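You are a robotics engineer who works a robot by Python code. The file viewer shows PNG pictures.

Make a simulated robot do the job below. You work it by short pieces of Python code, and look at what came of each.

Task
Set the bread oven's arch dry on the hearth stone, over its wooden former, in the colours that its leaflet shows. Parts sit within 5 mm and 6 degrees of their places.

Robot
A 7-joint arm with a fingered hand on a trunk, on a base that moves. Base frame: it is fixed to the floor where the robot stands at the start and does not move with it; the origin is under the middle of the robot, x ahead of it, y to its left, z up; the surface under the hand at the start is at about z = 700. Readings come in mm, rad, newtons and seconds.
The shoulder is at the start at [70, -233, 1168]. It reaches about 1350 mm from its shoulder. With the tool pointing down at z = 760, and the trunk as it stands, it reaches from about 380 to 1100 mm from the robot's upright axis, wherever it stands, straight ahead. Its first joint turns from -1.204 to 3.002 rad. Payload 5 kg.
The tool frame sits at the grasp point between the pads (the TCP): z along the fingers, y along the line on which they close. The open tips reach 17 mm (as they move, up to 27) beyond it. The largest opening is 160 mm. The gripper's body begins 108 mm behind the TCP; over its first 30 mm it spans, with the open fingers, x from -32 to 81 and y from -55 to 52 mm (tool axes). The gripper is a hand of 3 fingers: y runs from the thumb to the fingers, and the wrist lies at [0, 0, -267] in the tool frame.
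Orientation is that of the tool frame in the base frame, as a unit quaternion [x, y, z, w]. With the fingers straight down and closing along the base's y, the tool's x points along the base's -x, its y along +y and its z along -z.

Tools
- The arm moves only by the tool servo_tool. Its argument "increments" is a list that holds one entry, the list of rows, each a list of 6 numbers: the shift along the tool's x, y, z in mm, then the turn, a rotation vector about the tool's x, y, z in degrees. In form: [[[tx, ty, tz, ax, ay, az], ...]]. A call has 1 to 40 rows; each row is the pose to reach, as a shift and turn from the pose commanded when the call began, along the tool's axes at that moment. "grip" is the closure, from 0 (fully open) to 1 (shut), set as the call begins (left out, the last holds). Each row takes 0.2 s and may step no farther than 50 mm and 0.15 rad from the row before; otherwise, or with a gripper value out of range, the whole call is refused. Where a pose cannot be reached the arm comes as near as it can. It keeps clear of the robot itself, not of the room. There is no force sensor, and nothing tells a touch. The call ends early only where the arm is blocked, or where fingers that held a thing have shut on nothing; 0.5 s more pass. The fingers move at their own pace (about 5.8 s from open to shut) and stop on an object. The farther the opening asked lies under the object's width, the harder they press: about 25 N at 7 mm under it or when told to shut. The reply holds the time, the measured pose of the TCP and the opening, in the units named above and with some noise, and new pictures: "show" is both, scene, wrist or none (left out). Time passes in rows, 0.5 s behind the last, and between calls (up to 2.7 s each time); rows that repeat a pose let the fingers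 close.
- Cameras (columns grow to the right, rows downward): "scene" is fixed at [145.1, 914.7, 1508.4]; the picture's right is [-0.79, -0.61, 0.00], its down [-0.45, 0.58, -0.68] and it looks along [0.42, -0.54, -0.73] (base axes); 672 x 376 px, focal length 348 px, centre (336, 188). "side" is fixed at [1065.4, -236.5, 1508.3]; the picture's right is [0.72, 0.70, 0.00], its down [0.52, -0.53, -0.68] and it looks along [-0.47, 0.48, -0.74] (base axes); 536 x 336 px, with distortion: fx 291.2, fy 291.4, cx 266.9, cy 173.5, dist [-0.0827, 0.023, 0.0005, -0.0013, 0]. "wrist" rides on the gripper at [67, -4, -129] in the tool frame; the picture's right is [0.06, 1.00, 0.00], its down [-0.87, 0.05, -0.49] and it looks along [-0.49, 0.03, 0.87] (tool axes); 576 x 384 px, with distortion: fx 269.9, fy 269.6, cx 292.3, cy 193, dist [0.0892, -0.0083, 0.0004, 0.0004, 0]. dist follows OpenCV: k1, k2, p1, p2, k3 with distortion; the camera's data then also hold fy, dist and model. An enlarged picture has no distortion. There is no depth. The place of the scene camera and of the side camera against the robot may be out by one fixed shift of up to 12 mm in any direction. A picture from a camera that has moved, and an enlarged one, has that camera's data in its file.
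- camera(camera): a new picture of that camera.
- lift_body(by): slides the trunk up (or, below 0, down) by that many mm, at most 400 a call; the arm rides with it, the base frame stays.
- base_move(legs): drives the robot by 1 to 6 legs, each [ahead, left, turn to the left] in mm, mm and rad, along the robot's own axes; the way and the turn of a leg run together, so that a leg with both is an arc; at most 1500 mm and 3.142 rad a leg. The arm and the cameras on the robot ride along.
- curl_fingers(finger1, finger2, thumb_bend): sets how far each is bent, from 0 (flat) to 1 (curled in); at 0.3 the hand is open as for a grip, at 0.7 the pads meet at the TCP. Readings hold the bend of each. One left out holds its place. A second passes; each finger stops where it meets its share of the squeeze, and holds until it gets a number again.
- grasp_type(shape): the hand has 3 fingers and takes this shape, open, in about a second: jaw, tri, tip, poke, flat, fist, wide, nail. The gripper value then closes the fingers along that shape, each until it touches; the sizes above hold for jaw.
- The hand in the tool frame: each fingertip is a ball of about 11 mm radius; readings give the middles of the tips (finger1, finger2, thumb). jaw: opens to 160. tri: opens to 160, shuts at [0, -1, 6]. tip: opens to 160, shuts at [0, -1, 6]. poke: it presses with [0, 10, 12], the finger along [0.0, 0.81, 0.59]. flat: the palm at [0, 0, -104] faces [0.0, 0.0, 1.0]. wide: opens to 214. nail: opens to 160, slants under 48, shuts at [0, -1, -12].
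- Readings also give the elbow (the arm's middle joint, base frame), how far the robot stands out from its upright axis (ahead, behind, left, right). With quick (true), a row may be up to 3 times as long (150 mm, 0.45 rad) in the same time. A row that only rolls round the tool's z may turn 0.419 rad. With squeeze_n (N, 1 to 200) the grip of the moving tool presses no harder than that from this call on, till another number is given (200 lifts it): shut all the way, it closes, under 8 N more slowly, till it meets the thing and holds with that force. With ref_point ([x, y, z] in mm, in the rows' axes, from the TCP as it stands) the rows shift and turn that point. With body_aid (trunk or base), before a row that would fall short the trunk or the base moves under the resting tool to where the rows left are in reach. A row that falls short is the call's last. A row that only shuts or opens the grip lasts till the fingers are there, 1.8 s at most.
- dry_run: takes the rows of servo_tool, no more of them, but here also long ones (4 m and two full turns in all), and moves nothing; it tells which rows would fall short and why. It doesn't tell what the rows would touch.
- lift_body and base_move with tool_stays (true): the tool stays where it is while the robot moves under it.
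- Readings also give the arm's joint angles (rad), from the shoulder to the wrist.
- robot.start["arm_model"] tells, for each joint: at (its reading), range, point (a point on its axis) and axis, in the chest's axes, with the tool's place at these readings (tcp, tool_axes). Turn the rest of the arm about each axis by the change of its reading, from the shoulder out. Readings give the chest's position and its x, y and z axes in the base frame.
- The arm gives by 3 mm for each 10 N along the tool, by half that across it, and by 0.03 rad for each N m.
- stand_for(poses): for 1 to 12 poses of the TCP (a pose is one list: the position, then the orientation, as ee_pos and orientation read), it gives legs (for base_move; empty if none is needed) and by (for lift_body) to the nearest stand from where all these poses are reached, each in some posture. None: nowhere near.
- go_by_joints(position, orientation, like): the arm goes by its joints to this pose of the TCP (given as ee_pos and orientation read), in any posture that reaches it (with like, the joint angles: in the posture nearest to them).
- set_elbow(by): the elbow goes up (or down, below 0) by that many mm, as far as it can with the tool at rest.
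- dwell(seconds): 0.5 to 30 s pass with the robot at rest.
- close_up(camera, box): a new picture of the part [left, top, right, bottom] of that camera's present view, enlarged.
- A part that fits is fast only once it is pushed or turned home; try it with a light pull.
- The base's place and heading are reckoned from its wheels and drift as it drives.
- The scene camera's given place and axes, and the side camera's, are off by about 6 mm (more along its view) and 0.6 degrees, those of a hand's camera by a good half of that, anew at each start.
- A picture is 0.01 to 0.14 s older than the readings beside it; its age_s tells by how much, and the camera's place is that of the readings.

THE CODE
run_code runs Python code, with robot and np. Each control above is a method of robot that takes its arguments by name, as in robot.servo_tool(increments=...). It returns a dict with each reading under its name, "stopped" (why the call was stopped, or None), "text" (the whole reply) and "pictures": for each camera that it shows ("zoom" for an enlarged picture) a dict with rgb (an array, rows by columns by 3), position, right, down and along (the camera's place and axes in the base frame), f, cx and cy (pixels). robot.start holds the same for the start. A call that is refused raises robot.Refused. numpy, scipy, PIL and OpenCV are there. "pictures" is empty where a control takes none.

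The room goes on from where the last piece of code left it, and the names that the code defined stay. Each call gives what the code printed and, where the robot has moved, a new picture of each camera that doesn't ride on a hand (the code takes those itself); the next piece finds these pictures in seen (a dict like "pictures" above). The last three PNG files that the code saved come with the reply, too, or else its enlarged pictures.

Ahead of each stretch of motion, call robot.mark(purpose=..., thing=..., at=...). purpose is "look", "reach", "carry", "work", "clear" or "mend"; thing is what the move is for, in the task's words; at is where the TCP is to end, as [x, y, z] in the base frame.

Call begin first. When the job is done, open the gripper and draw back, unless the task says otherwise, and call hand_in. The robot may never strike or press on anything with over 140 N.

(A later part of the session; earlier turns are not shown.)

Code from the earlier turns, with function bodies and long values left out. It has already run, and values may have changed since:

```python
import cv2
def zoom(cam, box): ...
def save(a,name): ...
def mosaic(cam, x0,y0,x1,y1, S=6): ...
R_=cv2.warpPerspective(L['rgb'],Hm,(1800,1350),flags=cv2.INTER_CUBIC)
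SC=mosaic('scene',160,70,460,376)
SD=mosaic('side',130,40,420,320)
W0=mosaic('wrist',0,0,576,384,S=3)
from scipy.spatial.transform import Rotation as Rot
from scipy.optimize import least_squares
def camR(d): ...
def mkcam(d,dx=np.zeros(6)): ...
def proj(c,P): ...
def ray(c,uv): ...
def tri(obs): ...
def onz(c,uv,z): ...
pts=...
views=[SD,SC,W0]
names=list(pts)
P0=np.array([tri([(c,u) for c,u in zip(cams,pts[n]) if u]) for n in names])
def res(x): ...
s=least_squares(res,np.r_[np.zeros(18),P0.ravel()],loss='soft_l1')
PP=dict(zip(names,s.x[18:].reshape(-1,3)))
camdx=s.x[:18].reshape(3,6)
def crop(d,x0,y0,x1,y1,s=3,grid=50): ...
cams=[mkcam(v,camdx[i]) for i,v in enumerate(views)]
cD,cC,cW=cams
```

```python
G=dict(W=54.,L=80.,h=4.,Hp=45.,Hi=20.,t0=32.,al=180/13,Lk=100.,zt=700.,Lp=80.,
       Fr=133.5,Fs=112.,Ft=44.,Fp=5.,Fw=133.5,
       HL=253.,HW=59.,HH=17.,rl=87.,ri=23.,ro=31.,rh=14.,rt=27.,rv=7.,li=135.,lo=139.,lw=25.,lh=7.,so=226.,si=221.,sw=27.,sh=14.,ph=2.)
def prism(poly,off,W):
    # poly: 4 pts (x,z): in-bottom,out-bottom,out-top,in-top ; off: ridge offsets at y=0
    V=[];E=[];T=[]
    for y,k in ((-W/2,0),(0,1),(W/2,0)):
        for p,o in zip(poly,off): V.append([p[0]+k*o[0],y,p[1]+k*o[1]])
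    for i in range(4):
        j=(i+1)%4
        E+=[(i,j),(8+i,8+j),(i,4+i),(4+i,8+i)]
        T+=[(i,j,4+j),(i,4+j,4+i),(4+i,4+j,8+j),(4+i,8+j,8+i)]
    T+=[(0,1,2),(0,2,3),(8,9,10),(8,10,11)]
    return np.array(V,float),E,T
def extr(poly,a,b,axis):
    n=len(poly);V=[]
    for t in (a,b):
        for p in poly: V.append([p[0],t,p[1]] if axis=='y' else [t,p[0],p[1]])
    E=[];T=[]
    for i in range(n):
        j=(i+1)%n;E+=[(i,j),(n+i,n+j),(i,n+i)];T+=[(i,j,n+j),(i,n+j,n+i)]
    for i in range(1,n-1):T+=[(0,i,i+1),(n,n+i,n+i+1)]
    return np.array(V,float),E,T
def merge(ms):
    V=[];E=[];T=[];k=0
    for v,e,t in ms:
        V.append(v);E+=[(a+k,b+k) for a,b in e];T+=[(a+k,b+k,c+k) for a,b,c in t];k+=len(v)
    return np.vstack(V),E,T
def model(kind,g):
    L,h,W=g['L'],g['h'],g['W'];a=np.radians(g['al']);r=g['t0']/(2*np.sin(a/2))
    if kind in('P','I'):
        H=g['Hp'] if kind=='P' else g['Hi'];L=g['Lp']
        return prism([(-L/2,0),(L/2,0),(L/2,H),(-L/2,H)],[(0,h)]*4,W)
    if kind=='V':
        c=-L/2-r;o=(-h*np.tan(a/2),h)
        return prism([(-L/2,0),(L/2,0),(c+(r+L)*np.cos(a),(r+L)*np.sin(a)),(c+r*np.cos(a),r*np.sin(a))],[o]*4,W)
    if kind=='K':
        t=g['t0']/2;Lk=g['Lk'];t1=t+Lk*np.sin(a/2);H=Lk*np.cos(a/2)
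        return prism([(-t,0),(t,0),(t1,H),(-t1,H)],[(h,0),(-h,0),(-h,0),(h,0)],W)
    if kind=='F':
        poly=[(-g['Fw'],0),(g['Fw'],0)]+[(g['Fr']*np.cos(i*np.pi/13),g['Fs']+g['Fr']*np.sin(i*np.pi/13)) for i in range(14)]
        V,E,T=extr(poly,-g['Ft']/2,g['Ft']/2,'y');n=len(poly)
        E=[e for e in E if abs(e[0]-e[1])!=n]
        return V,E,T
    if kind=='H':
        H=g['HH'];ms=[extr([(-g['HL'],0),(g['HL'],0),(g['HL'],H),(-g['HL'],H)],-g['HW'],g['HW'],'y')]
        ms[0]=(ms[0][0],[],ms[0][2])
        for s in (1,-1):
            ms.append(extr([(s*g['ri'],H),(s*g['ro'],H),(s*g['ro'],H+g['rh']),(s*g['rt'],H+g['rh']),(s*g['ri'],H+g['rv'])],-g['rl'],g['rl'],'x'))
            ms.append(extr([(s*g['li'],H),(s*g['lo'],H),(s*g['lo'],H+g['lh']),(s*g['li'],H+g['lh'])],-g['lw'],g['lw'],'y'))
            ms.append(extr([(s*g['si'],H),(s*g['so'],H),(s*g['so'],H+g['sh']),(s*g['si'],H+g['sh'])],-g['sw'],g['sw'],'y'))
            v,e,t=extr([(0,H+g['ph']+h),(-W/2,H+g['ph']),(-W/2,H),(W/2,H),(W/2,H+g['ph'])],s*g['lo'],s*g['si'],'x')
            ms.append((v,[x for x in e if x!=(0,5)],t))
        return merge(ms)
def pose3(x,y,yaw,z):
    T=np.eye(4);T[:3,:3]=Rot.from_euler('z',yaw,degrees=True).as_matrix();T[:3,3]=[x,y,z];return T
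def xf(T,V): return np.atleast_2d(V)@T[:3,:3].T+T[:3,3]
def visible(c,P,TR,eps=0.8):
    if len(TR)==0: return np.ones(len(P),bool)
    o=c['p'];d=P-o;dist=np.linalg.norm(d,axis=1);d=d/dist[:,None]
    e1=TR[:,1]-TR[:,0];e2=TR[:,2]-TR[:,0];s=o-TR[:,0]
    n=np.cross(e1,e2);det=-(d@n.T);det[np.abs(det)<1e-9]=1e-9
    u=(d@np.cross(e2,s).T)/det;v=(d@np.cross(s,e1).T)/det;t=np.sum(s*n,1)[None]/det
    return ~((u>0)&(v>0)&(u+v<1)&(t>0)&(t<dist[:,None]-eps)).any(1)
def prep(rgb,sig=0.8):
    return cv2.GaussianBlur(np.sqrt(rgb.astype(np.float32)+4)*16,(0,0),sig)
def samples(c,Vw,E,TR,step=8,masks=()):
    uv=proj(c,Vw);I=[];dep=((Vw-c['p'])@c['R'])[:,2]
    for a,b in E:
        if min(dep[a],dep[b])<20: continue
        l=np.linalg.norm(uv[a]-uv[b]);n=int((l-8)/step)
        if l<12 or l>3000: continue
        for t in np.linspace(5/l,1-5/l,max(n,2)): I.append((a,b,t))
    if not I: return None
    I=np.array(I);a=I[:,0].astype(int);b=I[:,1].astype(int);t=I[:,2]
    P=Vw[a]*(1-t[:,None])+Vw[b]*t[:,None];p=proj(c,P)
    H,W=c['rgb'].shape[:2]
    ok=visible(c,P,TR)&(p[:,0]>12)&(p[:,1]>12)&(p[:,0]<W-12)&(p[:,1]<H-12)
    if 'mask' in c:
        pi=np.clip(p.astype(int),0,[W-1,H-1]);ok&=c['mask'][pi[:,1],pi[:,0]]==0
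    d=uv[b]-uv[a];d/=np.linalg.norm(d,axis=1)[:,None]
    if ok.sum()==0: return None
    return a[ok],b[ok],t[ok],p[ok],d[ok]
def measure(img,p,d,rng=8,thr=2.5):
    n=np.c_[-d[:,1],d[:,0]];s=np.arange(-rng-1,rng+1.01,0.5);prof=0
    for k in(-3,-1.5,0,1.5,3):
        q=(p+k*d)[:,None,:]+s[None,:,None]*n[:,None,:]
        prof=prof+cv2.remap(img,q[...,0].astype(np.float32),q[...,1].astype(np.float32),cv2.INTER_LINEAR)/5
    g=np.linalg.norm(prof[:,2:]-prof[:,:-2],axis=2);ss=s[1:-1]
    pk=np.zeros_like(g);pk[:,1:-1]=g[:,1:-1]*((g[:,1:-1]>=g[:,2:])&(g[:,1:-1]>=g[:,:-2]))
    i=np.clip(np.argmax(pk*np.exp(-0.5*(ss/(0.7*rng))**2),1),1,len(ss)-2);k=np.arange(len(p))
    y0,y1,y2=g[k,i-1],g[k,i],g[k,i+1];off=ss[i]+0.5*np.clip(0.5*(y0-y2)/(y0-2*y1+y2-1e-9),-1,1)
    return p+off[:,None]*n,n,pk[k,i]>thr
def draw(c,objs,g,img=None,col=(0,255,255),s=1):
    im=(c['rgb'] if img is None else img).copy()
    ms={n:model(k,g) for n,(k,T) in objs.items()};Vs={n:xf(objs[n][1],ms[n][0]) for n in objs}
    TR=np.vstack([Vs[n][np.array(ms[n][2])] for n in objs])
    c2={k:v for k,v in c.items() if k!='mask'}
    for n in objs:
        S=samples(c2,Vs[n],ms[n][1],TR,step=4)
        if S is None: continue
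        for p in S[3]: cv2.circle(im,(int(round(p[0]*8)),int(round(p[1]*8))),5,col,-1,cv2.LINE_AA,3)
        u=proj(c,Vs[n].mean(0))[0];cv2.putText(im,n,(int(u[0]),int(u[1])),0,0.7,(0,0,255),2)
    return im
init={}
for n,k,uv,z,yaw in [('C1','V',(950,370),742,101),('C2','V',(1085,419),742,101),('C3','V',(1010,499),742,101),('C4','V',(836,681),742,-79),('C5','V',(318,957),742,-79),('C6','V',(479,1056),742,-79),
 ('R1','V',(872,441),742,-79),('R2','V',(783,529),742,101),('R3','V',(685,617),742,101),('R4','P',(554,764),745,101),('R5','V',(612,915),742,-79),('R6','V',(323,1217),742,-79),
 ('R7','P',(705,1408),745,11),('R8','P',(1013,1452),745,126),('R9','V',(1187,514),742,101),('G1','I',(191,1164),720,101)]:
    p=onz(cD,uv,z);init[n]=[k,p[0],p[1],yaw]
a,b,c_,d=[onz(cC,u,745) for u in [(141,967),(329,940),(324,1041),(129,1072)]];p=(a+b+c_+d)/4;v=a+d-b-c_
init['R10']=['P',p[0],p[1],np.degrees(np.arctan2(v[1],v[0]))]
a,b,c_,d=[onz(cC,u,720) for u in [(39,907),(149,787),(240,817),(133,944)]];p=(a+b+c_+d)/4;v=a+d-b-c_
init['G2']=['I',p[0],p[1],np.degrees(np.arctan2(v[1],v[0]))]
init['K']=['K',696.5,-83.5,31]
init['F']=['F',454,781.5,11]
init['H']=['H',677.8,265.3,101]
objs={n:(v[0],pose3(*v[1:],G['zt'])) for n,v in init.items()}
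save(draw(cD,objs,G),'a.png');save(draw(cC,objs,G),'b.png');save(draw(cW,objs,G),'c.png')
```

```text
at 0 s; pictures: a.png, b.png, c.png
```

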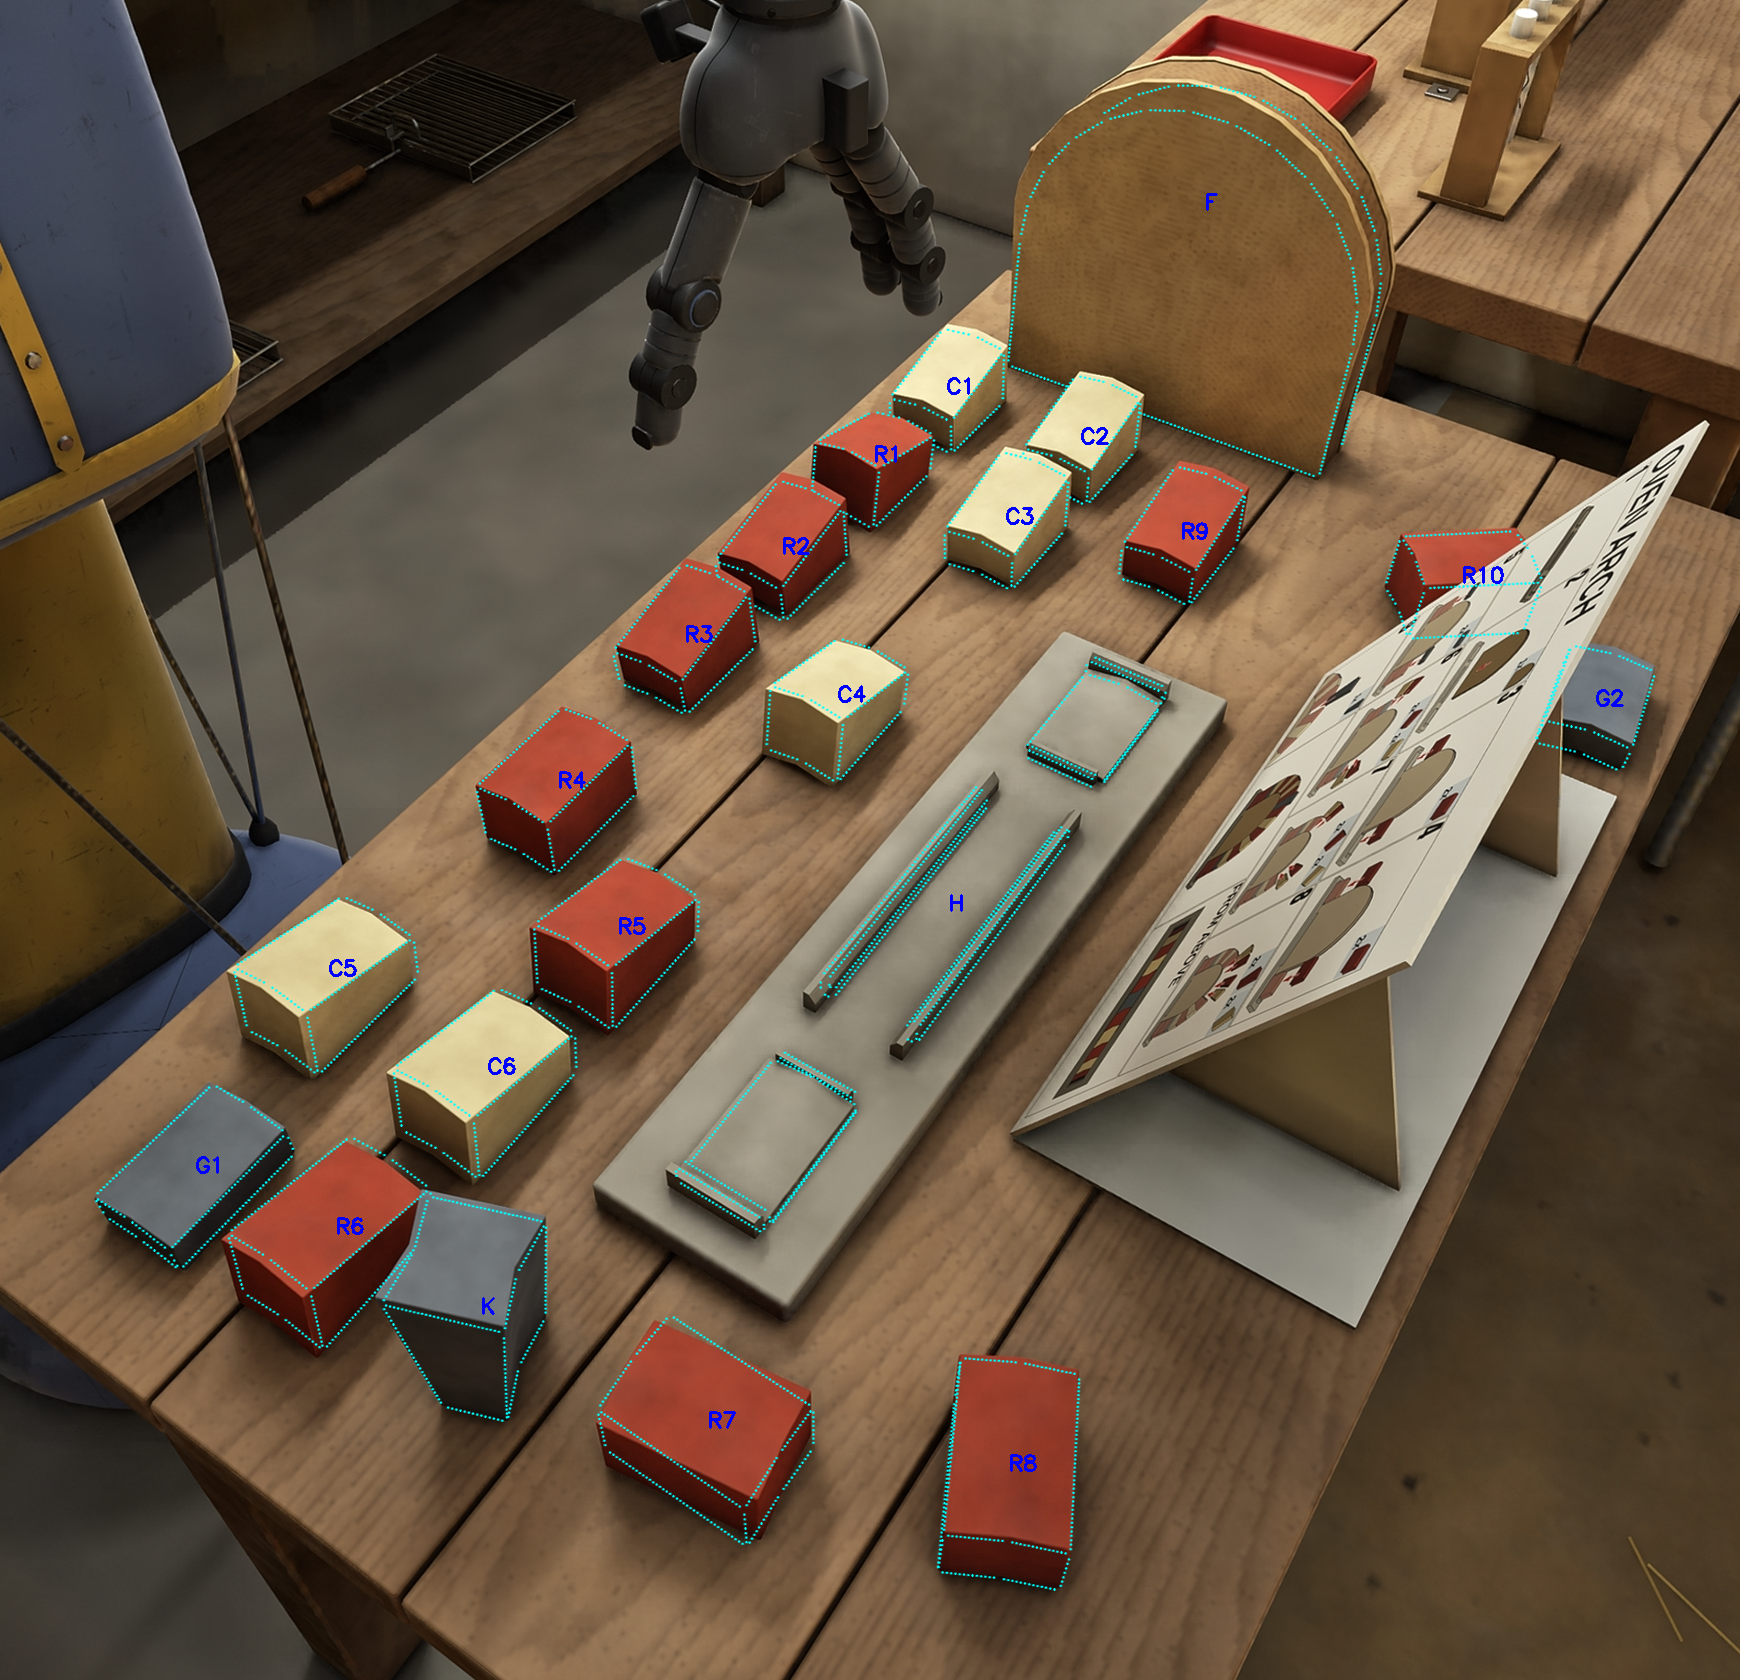

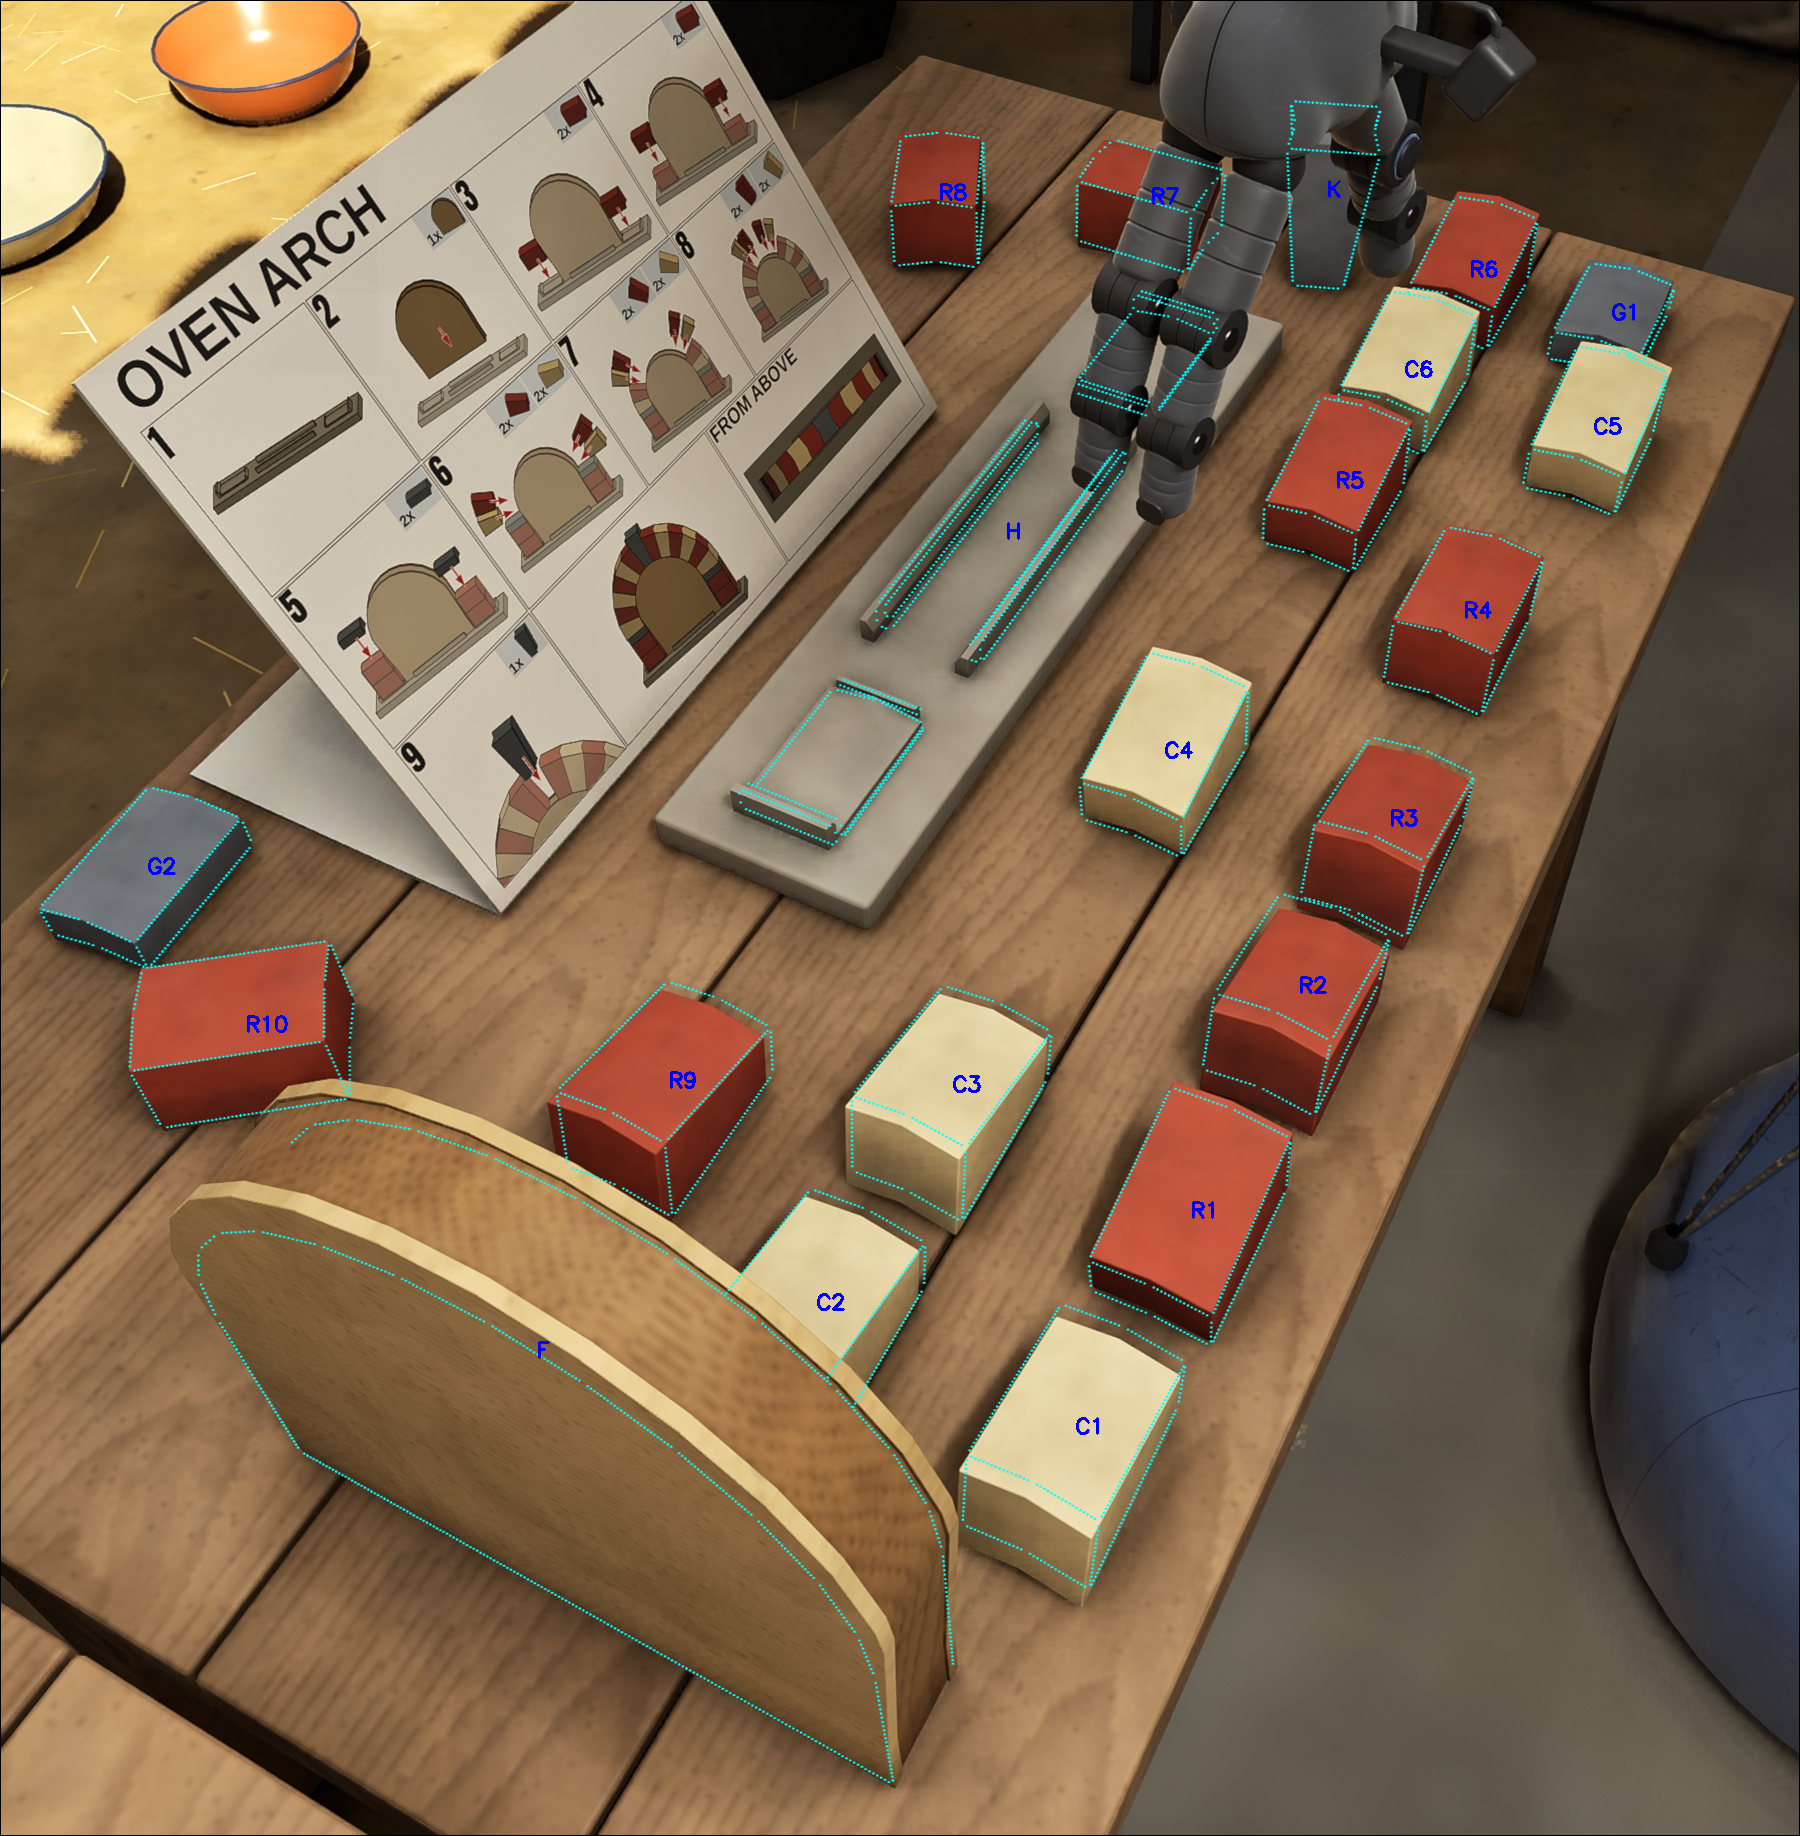

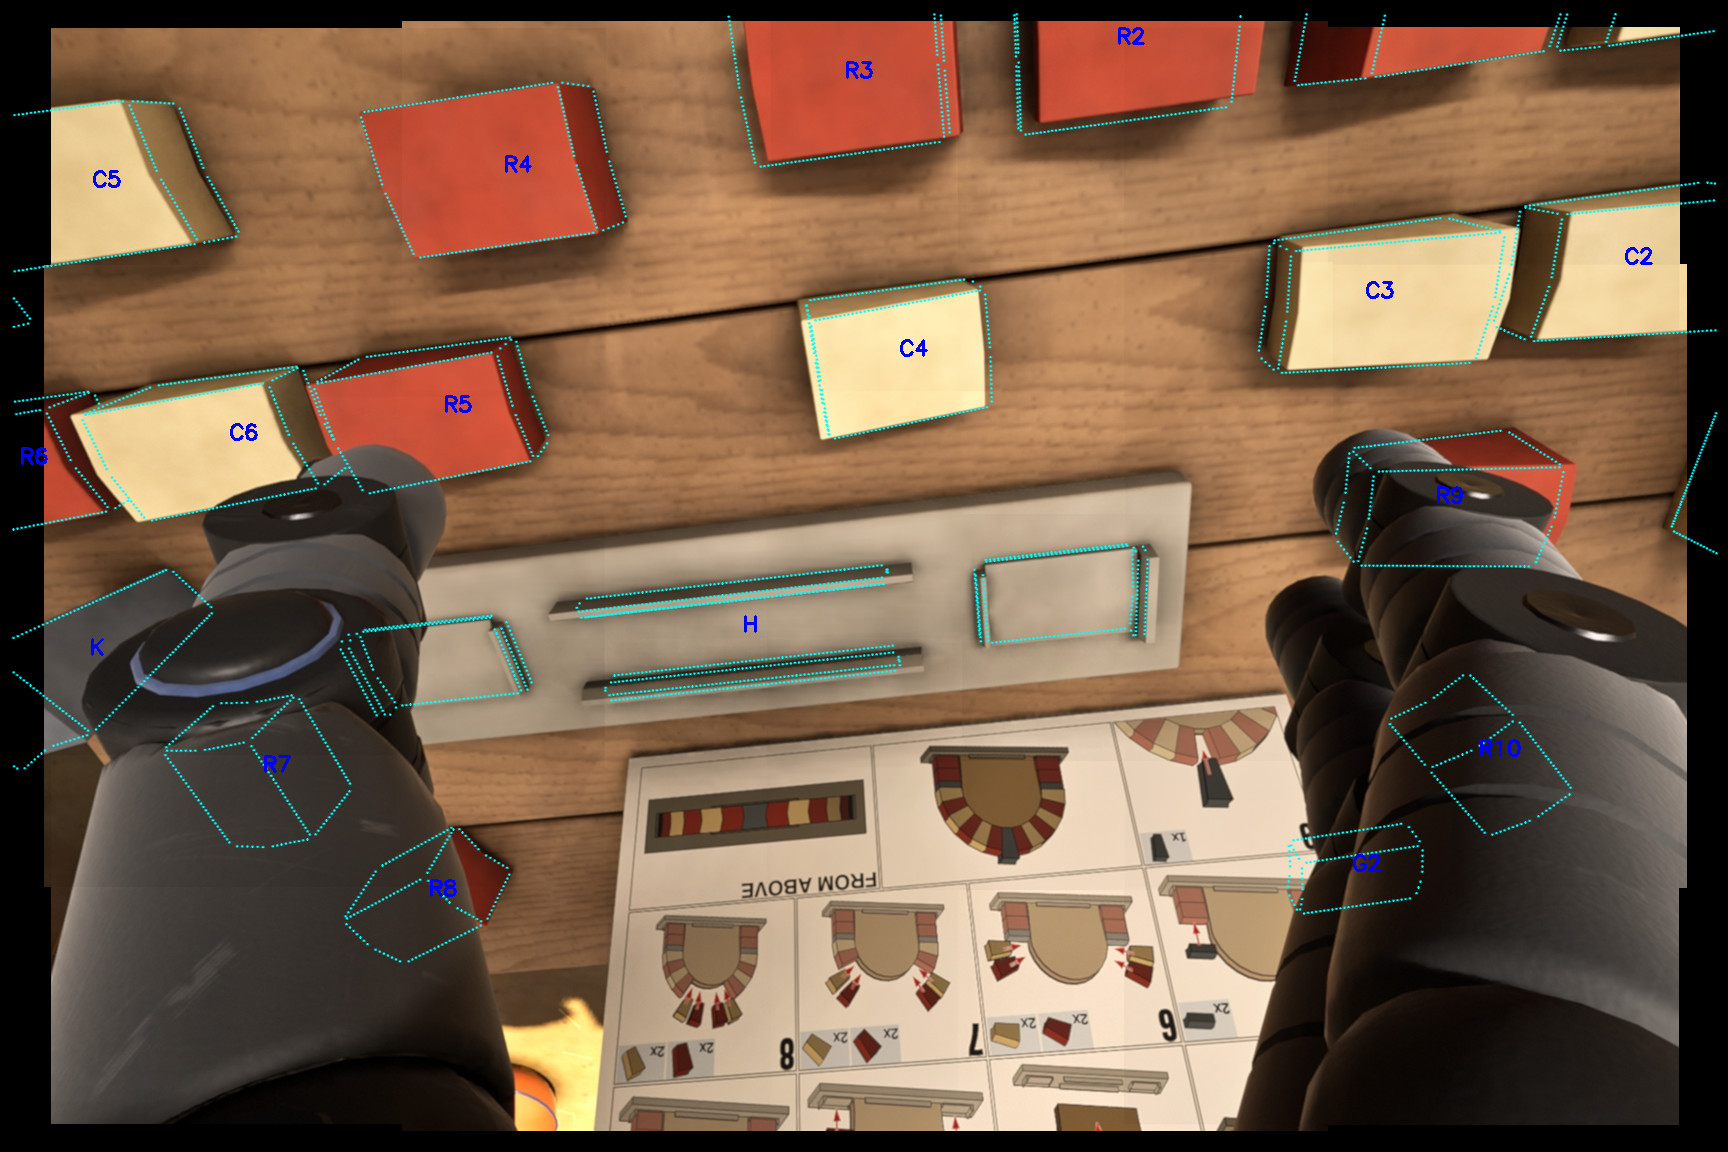

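```python
def onplane(c,uv,T,axis,val):
    Ti=np.linalg.inv(T);o=xf(Ti,c['p'])[0];v=Ti[:3,:3]@ray(c,uv);return o+v*(val-o[axis])/v[axis]
TF=objs['F'][1];TH=objs['H'][1]
for u in [(85,1012),(104,520),(115,462),(168,358),(253,260),(360,193),(490,160),(627,162),(765,200),(897,272),(1012,378),(1100,503),(1155,640),(1172,778),(1165,850),(1015,1347)]:
    print(onplane(cD,(980+u[0]/3-.33,30+u[1]/3-.33),TF,1,-22))
print()
for u in [(306,800),(42,395),(40,338),(76,300),(160,292),(290,322),(455,385),(650,490),(858,618),(1055,765),(1232,912),(1365,1050),(1450,1165),(1467,1210),(1476,1400),(1488,1474)]:
    print(onplane(cC,(150+u[0]/2-.25,1050+u[1]/2-.25),TF,1,22))
print()
for nm,u,z in [('stop bot',(352,1022),17),('stop bot',(700,1236),17),('stop top',(343,960),31),('stop top',(696,1174),31),('stop top in',(722,1143),31),('lip top',(781,494),24),('lip top',(1072,660),24),('lip top in',(1090,641),24),('pad',(1097,705),19),('rail',(893,305),17),('rail',(940,330),17),('rail',(1240,495),17),('rail',(1288,522),17),('railtop',(892,247),31),('railtop',(916,256),31),('railtop',(1268,450),31),('railtop',(1290,462),31)]:
    print(nm,onplane(cD,(580+u[0]/4-.375,930+u[1]/4-.375),TH,2,z))
for nm,u,z in [('stop bot',(372,920),17),('stop bot',(755,1081),17),('stop top',(360,840),31),('stop top',(747,1000),31),('stop top in',(768,971),31),('lip top',(783,398),24),('lip top',(1100,520),24),('lip top in',(1116,504),24),('pad',(1126,565),19),('rail',(886,230),17),('rail',(935,249),17),('rail',(1260,372),17),('rail',(1312,391),17),('railtop',(880,157),31),('railtop',(903,165),31),('railtop',(1287,309),31),('railtop',(1310,319),31)]:
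    print(nm,onplane(cC,(640+u[0]/4-.375,580+u[1]/4-.375),TH,2,z))
```

```text
[-132.79  -22.     -2.01]
[-140.73  -22.    138.7 ]
[-139.19  -22.    154.69]
[-127.55  -22.    185.17]
[-107.9   -22.    215.28]
[-82.66 -22.   238.36]
[-51.74 -22.   254.36]
[-18.99 -22.   262.54]
[ 14.52 -22.   262.76]
[ 47.54 -22.   255.28]
[ 78.15 -22.   239.41]
[103.92 -22.   217.53]
[123.47 -22.   190.37]
[135.15 -22.   159.53]
[137.86 -22.   141.82]
[133.74 -22.    -1.23]

[130.72  22.     4.03]
[134.58  22.   162.07]
[123.83  22.   189.93]
[105.88  22.   216.41]
[ 80.66  22.   238.93]
[ 50.64  22.   254.23]
[ 17.99  22.   262.9 ]
[-15.61  22.   261.26]
[-49.16  22.   253.56]
[-78.95  22.   236.5 ]
[-105.33   22.    214.99]
[-124.63   22.    186.74]
[-136.64   22.    155.72]
[-138.46   22.    138.84]
[-133.78   22.     39.4 ]
[-133.57   22.     -2.81]

stop bot [-230.73   29.14   17.  ]
stop bot [-230.92  -24.85   17.  ]
stop top [-230.3    29.81   31.  ]
stop top [-230.3   -24.23   31.  ]
stop top in [-225.05  -24.48   31.  ]
lip top [-138.27   26.24   24.  ]
lip top [-138.67  -20.29   24.  ]
lip top in [-134.9   -20.67   24.  ]
pad [-139.94  -25.1    19.  ]
rail [-100.18   33.73   17.  ]
rail [-100.1    26.01   17.  ]
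rail [-100.36  -22.69   17.  ]
rail [-100.48  -30.37   17.  ]
railtop [-100.54   33.59   31.  ]
railtop [-99.98  30.03  31.  ]
railtop [-100.52  -26.64   31.  ]
railtop [-100.54  -30.09   31.  ]
stop bot [229.4 -29.7  17. ]
stop bot [229.89  24.84  17.  ]
stop top [228.64 -30.09  31.  ]
stop top [228.95  24.4   31.  ]
stop top in [223.98  24.33  31.  ]
lip top [136.69 -26.26  24.  ]
lip top [136.84  20.26  24.  ]
lip top in [133.52  20.71  24.  ]
pad [138.18  24.52  19.  ]
rail [ 98.84 -33.71  17.  ]
rail [ 98.95 -26.21  17.  ]
rail [99.23 22.47 17.  ]
rail [99.17 30.08 17.  ]
railtop [ 99.2  -33.37  31.  ]
railtop [ 99.12 -29.95  31.  ]
railtop [99.42 27.01 31.  ]
railtop [99.65 30.48 31.  ]
at 0 s; pictures: none, as the robot has not moved
```

```python
_model0=model
def model(kind,g):
    if kind=='F':
        arc=[(g['Fr']*np.cos(i*np.pi/13),g['Fs']+g['Fr']*np.sin(i*np.pi/13)) for i in range(1,13)]
        poly=[(-g['Fw'],0),(g['Fw'],0),(g['Fw'],g['Fk']),(g['Fw2'],g['Fk2'])]+arc+[(-g['Fw2'],g['Fk2']),(-g['Fw'],g['Fk'])]
        V,E,T=extr(poly,-g['Ft']/2,g['Ft']/2,'y');n=len(poly)
        return V,[e for e in E if abs(e[0]-e[1])!=n],T
    return _model0(kind,g)
G.update(Fr=140.5,Fs=123.,Fw=133.,Fk=30.,Fw2=138.5,Fk2=140.,rl=99.7,ri=24.3,ro=32.,rt=28.3,li=134.2,lo=137.8,lw=23.4,so=230.,si=224.5)
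init['H']=['H',677.9,264.7,100.3];init['R7'][3]=16;init['R9'][3]=102
for n in ('C1','R2','R3','C3','R9','C2'): init[n][2]+=5
init['R2'][1]-=3
def polymask(shape,polys):
    m=np.zeros(shape[:2],np.uint8)
    for p in polys: cv2.fillPoly(m,[np.array(p,np.int32)],1)
    return m
mD=polymask(SD['rgb'].shape,[[(1715,410),(1575,700),(1575,800),(1400,1000),(1005,1140),(1325,660)]])
mC=polymask(SC['rgb'].shape,[[(1150,0),(1440,0),(1435,230),(1405,285),(1355,285),(1325,160),(1300,165),(1255,340),(1205,520),(1150,535),(1065,490),(1065,390),(1090,270),(1145,140)]])
mW=polymask(W0['rgb'].shape,[[(0,1152),(90,760),(75,690),(195,590),(195,510),(290,465),(370,435),(455,480),(430,600),(440,800),(525,1050),(525,1152)],[(1230,1152),(1300,780),(1255,620),(1305,560),(1305,460),(1380,420),(1560,490),(1590,570),(1728,620),(1728,1152)],[(0,0),(60,0),(60,1152),(0,1152)],[(0,0),(1728,0),(1728,38),(0,38)],[(1670,0),(1728,0),(1728,1152),(1670,1152)]])
VIEWS=[dict(d=SD,cam=0,mask=mD,img=prep(SD['rgb']),w=1),dict(d=SC,cam=1,mask=mC,img=prep(SC['rgb']),w=1),dict(d=W0,cam=2,mask=mW,img=prep(W0['rgb']),w=1)]
CAMSIG=np.array([[7,7,9,.4,.4,.4]]*2+[[2,2,3,.25,.25,.25]])
def gfit(VIEWS,init,G,camdx,gkeys,rngs,verbose=True):
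    names=list(init);G=dict(G);G0=dict(G)
    x=np.r_[camdx.ravel(),[G[k] for k in gkeys],np.ravel([init[n][1:] for n in names])];ng=len(gkeys)
    def unpack(x):
        g=dict(G);g.update(zip(gkeys,x[18:18+ng]));P=x[18+ng:].reshape(-1,3)
        ms={k:model(k,g) for k in set(init[n][0] for n in names)}
        Vs={n:xf(pose3(*P[i],g['zt']),ms[init[n][0]][0]) for i,n in enumerate(names)}
        cs=[mkcam(v['d'],x[6*v['cam']:6*v['cam']+6]) for v in VIEWS]
        return g,P,ms,Vs,cs
    for rng in rngs:
        g,P,ms,Vs,cs=unpack(x);obs=[]
        for vi,(v,c) in enumerate(zip(VIEWS,cs)):
            ns=v.get('names',names)
            TR=np.vstack([Vs[n][np.array(ms[init[n][0]][2])] for n in ns])
            c['mask']=v['mask']
            for n in ns:
                S=samples(c,Vs[n],ms[init[n][0]][1],TR,step=10)
                if S is None: continue
                a,b,t,p,d=S;q,nn,ok=measure(v['img'],p,d,rng=rng if n!='H' else min(rng,3))
                if ok.sum(): obs.append((vi,n,a[ok],b[ok],t[ok,None],q[ok],nn[ok]))
        def res(x,split=False):
            g,P,ms,Vs,cs=unpack(x)
            r=[np.sum((proj(cs[vi],Vs[n][a]*(1-t)+Vs[n][b]*t)-q)*nn,1)*VIEWS[vi]['w'] for vi,n,a,b,t,q,nn in obs]
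            if split: return r
            return np.concatenate(r+[2*x[:18]/CAMSIG.ravel(),0.3*(x[18:18+ng]-[G0[k] for k in gkeys])])
        for it in range(3):
            r=res(x);J=np.array([(res(x+1e-3*e)-r)/1e-3 for e in np.eye(len(x))]).T
            dx=np.zeros(len(x))
            for k in range(6):
                rr=r+J@dx;w=1/(1+(rr/max(0.7,rng/5))**2);w[-18-ng:]=1
                dx=-np.linalg.solve(J.T@(J*w[:,None])+1e-4*np.eye(len(x)),J.T@(w*r))
            x=x+dx
            if it>=1: break
        r=res(x)
        if verbose: print(rng,len(r),np.median(np.abs(r)))
    g,P,ms,Vs,cs=unpack(x)
    st={}
    for o,r in zip(obs,res(x,True)): st.setdefault(o[1],[]).append((o[0],len(r),round(float(np.median(np.abs(r))),2)))
    return g,{n:[init[n][0],*P[i]] for i,n in enumerate(names)},x[:18].reshape(3,6),st
import time;t_=time.time()
G,init,camdx,st=gfit(VIEWS,init,G,camdx,['zt','Fr','Fs'],[12,8])
gk=[k for k in G if k not in('HL','HW','Fp','Fk','Fk2')]
G,init,camdx,st=gfit(VIEWS,init,G,camdx,gk,[5,4,3,3])
print(time.time()-t_);print({k:round(float(v),2) for k,v in G.items()});print(camdx)
for n in init: print(n,init[n][0],np.array(init[n][1:]),st[n])
cD,cC,cW=[mkcam(v,camdx[i]) for i,v in enumerate(views)]
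objs={n:(v[0],pose3(*v[1:],G['zt'])) for n,v in init.items()}
save(draw(cD,objs,G),'a.png');save(draw(cC,objs,G),'b.png')
```

```text
12 4416 0.6381835190956334
8 4454 0.5720177117257574
5 4436 0.21439237569794223
4 4465 0.1933156344320595
3 4461 0.18847733868169841
3 4458 0.18685669170659117
6.872160911560059
{'W': 53.97, 'L': 80.74, 'h': 5.05, 'Hp': 47.4, 'Hi': 23.36, 't0': 33.46, 'al': 13.83, 'Lk': 105.53, 'zt': 700.64, 'Lp': 79.98, 'Fr': 140.93, 'Fs': 124.48, 'Ft': 46.2, 'Fp': 5.0, 'Fw': 133.04, 'HL': 253.0, 'HW': 59.0, 'HH': 19.8, 'rl': 100.39, 'ri': 24.18, 'ro': 31.95, 'rh': 13.91, 'rt': 27.88, 'rv': 7.13, 'li': 134.6, 'lo': 138.28, 'lw': 23.4, 'lh': 7.4, 'so': 229.98, 'si': 224.84, 'sw': 26.99, 'sh': 15.86, 'ph': 3.2, 'Fk': 30.0, 'Fw2': 138.62, 'Fk2': 140.0}
[[ 0.46 -0.93  5.49 -0.2  -0.05 -0.11]
 [ 1.55  8.07  4.75 -0.22  0.23 -0.11]
 [-0.4   0.86 -1.53  0.15  0.14  0.15]]
C1 V [337.03 652.18 100.68] [(0, 38, 0.13), (1, 101, 0.26), (2, 6, 1.1)]
C2 V [450.55 673.59 100.72] [(0, 38, 0.11), (1, 46, 0.14), (2, 59, 0.25)]
C3 V [471.39 563.05 100.72] [(0, 48, 0.14), (1, 86, 0.21), (2, 94, 0.25)]
C4 V [514.12 336.73 -79.3 ] [(0, 52, 0.16), (1, 74, 0.15), (2, 80, 0.27)]
C5 V [463.29 -16.35 -79.35] [(0, 67, 0.11), (1, 61, 0.24), (2, 51, 0.51)]
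C6 V [576.73   5.04 -79.28] [(0, 71, 0.19), (1, 50, 0.19), (2, 68, 0.24)]
R1 V [358.87 536.38 -79.3 ] [(0, 37, 0.19), (1, 93, 0.13), (2, 33, 0.25)]
R2 V [378.73 431.01 100.79] [(0, 45, 0.26), (1, 83, 0.2), (2, 35, 0.11)]
R3 V [399.59 320.54 100.74] [(0, 52, 0.23), (1, 75, 0.23), (2, 44, 0.18)]
R4 P [445.67 169.09 100.54] [(0, 58, 0.23), (1, 69, 0.2), (2, 77, 0.31)]
R5 V [555.79 115.66 -79.24] [(0, 64, 0.26), (1, 63, 0.18), (2, 72, 0.17)]
R6 V [ 597.63 -105.53  -79.21] [(0, 68, 0.14), (1, 47, 0.15), (2, 17, 0.14)]
R7 P [798.96 -38.02  19.31] [(0, 85, 0.23), (1, 19, 0.07)]
R8 P [909.32  43.95 126.59] [(0, 89, 0.28), (1, 51, 0.21), (2, 12, 0.48)]
R9 V [570.09 636.89 100.6 ] [(0, 47, 0.29), (1, 77, 0.2), (2, 24, 0.34)]
G1 I [ 510.68 -127.1   103.48] [(0, 72, 0.12), (1, 36, 0.14)]
R10 P [736.88 723.16  48.93] [(0, 25, 0.22), (1, 82, 0.12)]
G2 I [855.28 692.94 106.98] [(0, 20, 0.21), (1, 69, 0.11)]
K K [693.41 -80.64  31.41] [(0, 84, 0.17), (1, 13, 0.3), (2, 20, 0.24)]
F F [453.22 778.41  10.73] [(0, 140, 0.21), (1, 257, 0.21), (2, 4, 0.2)]
H H [675.82 265.65 100.68] [(0, 402, 0.16), (1, 286, 0.16), (2, 373, 0.14)]
at 0 s; pictures: a.png, b.png
```

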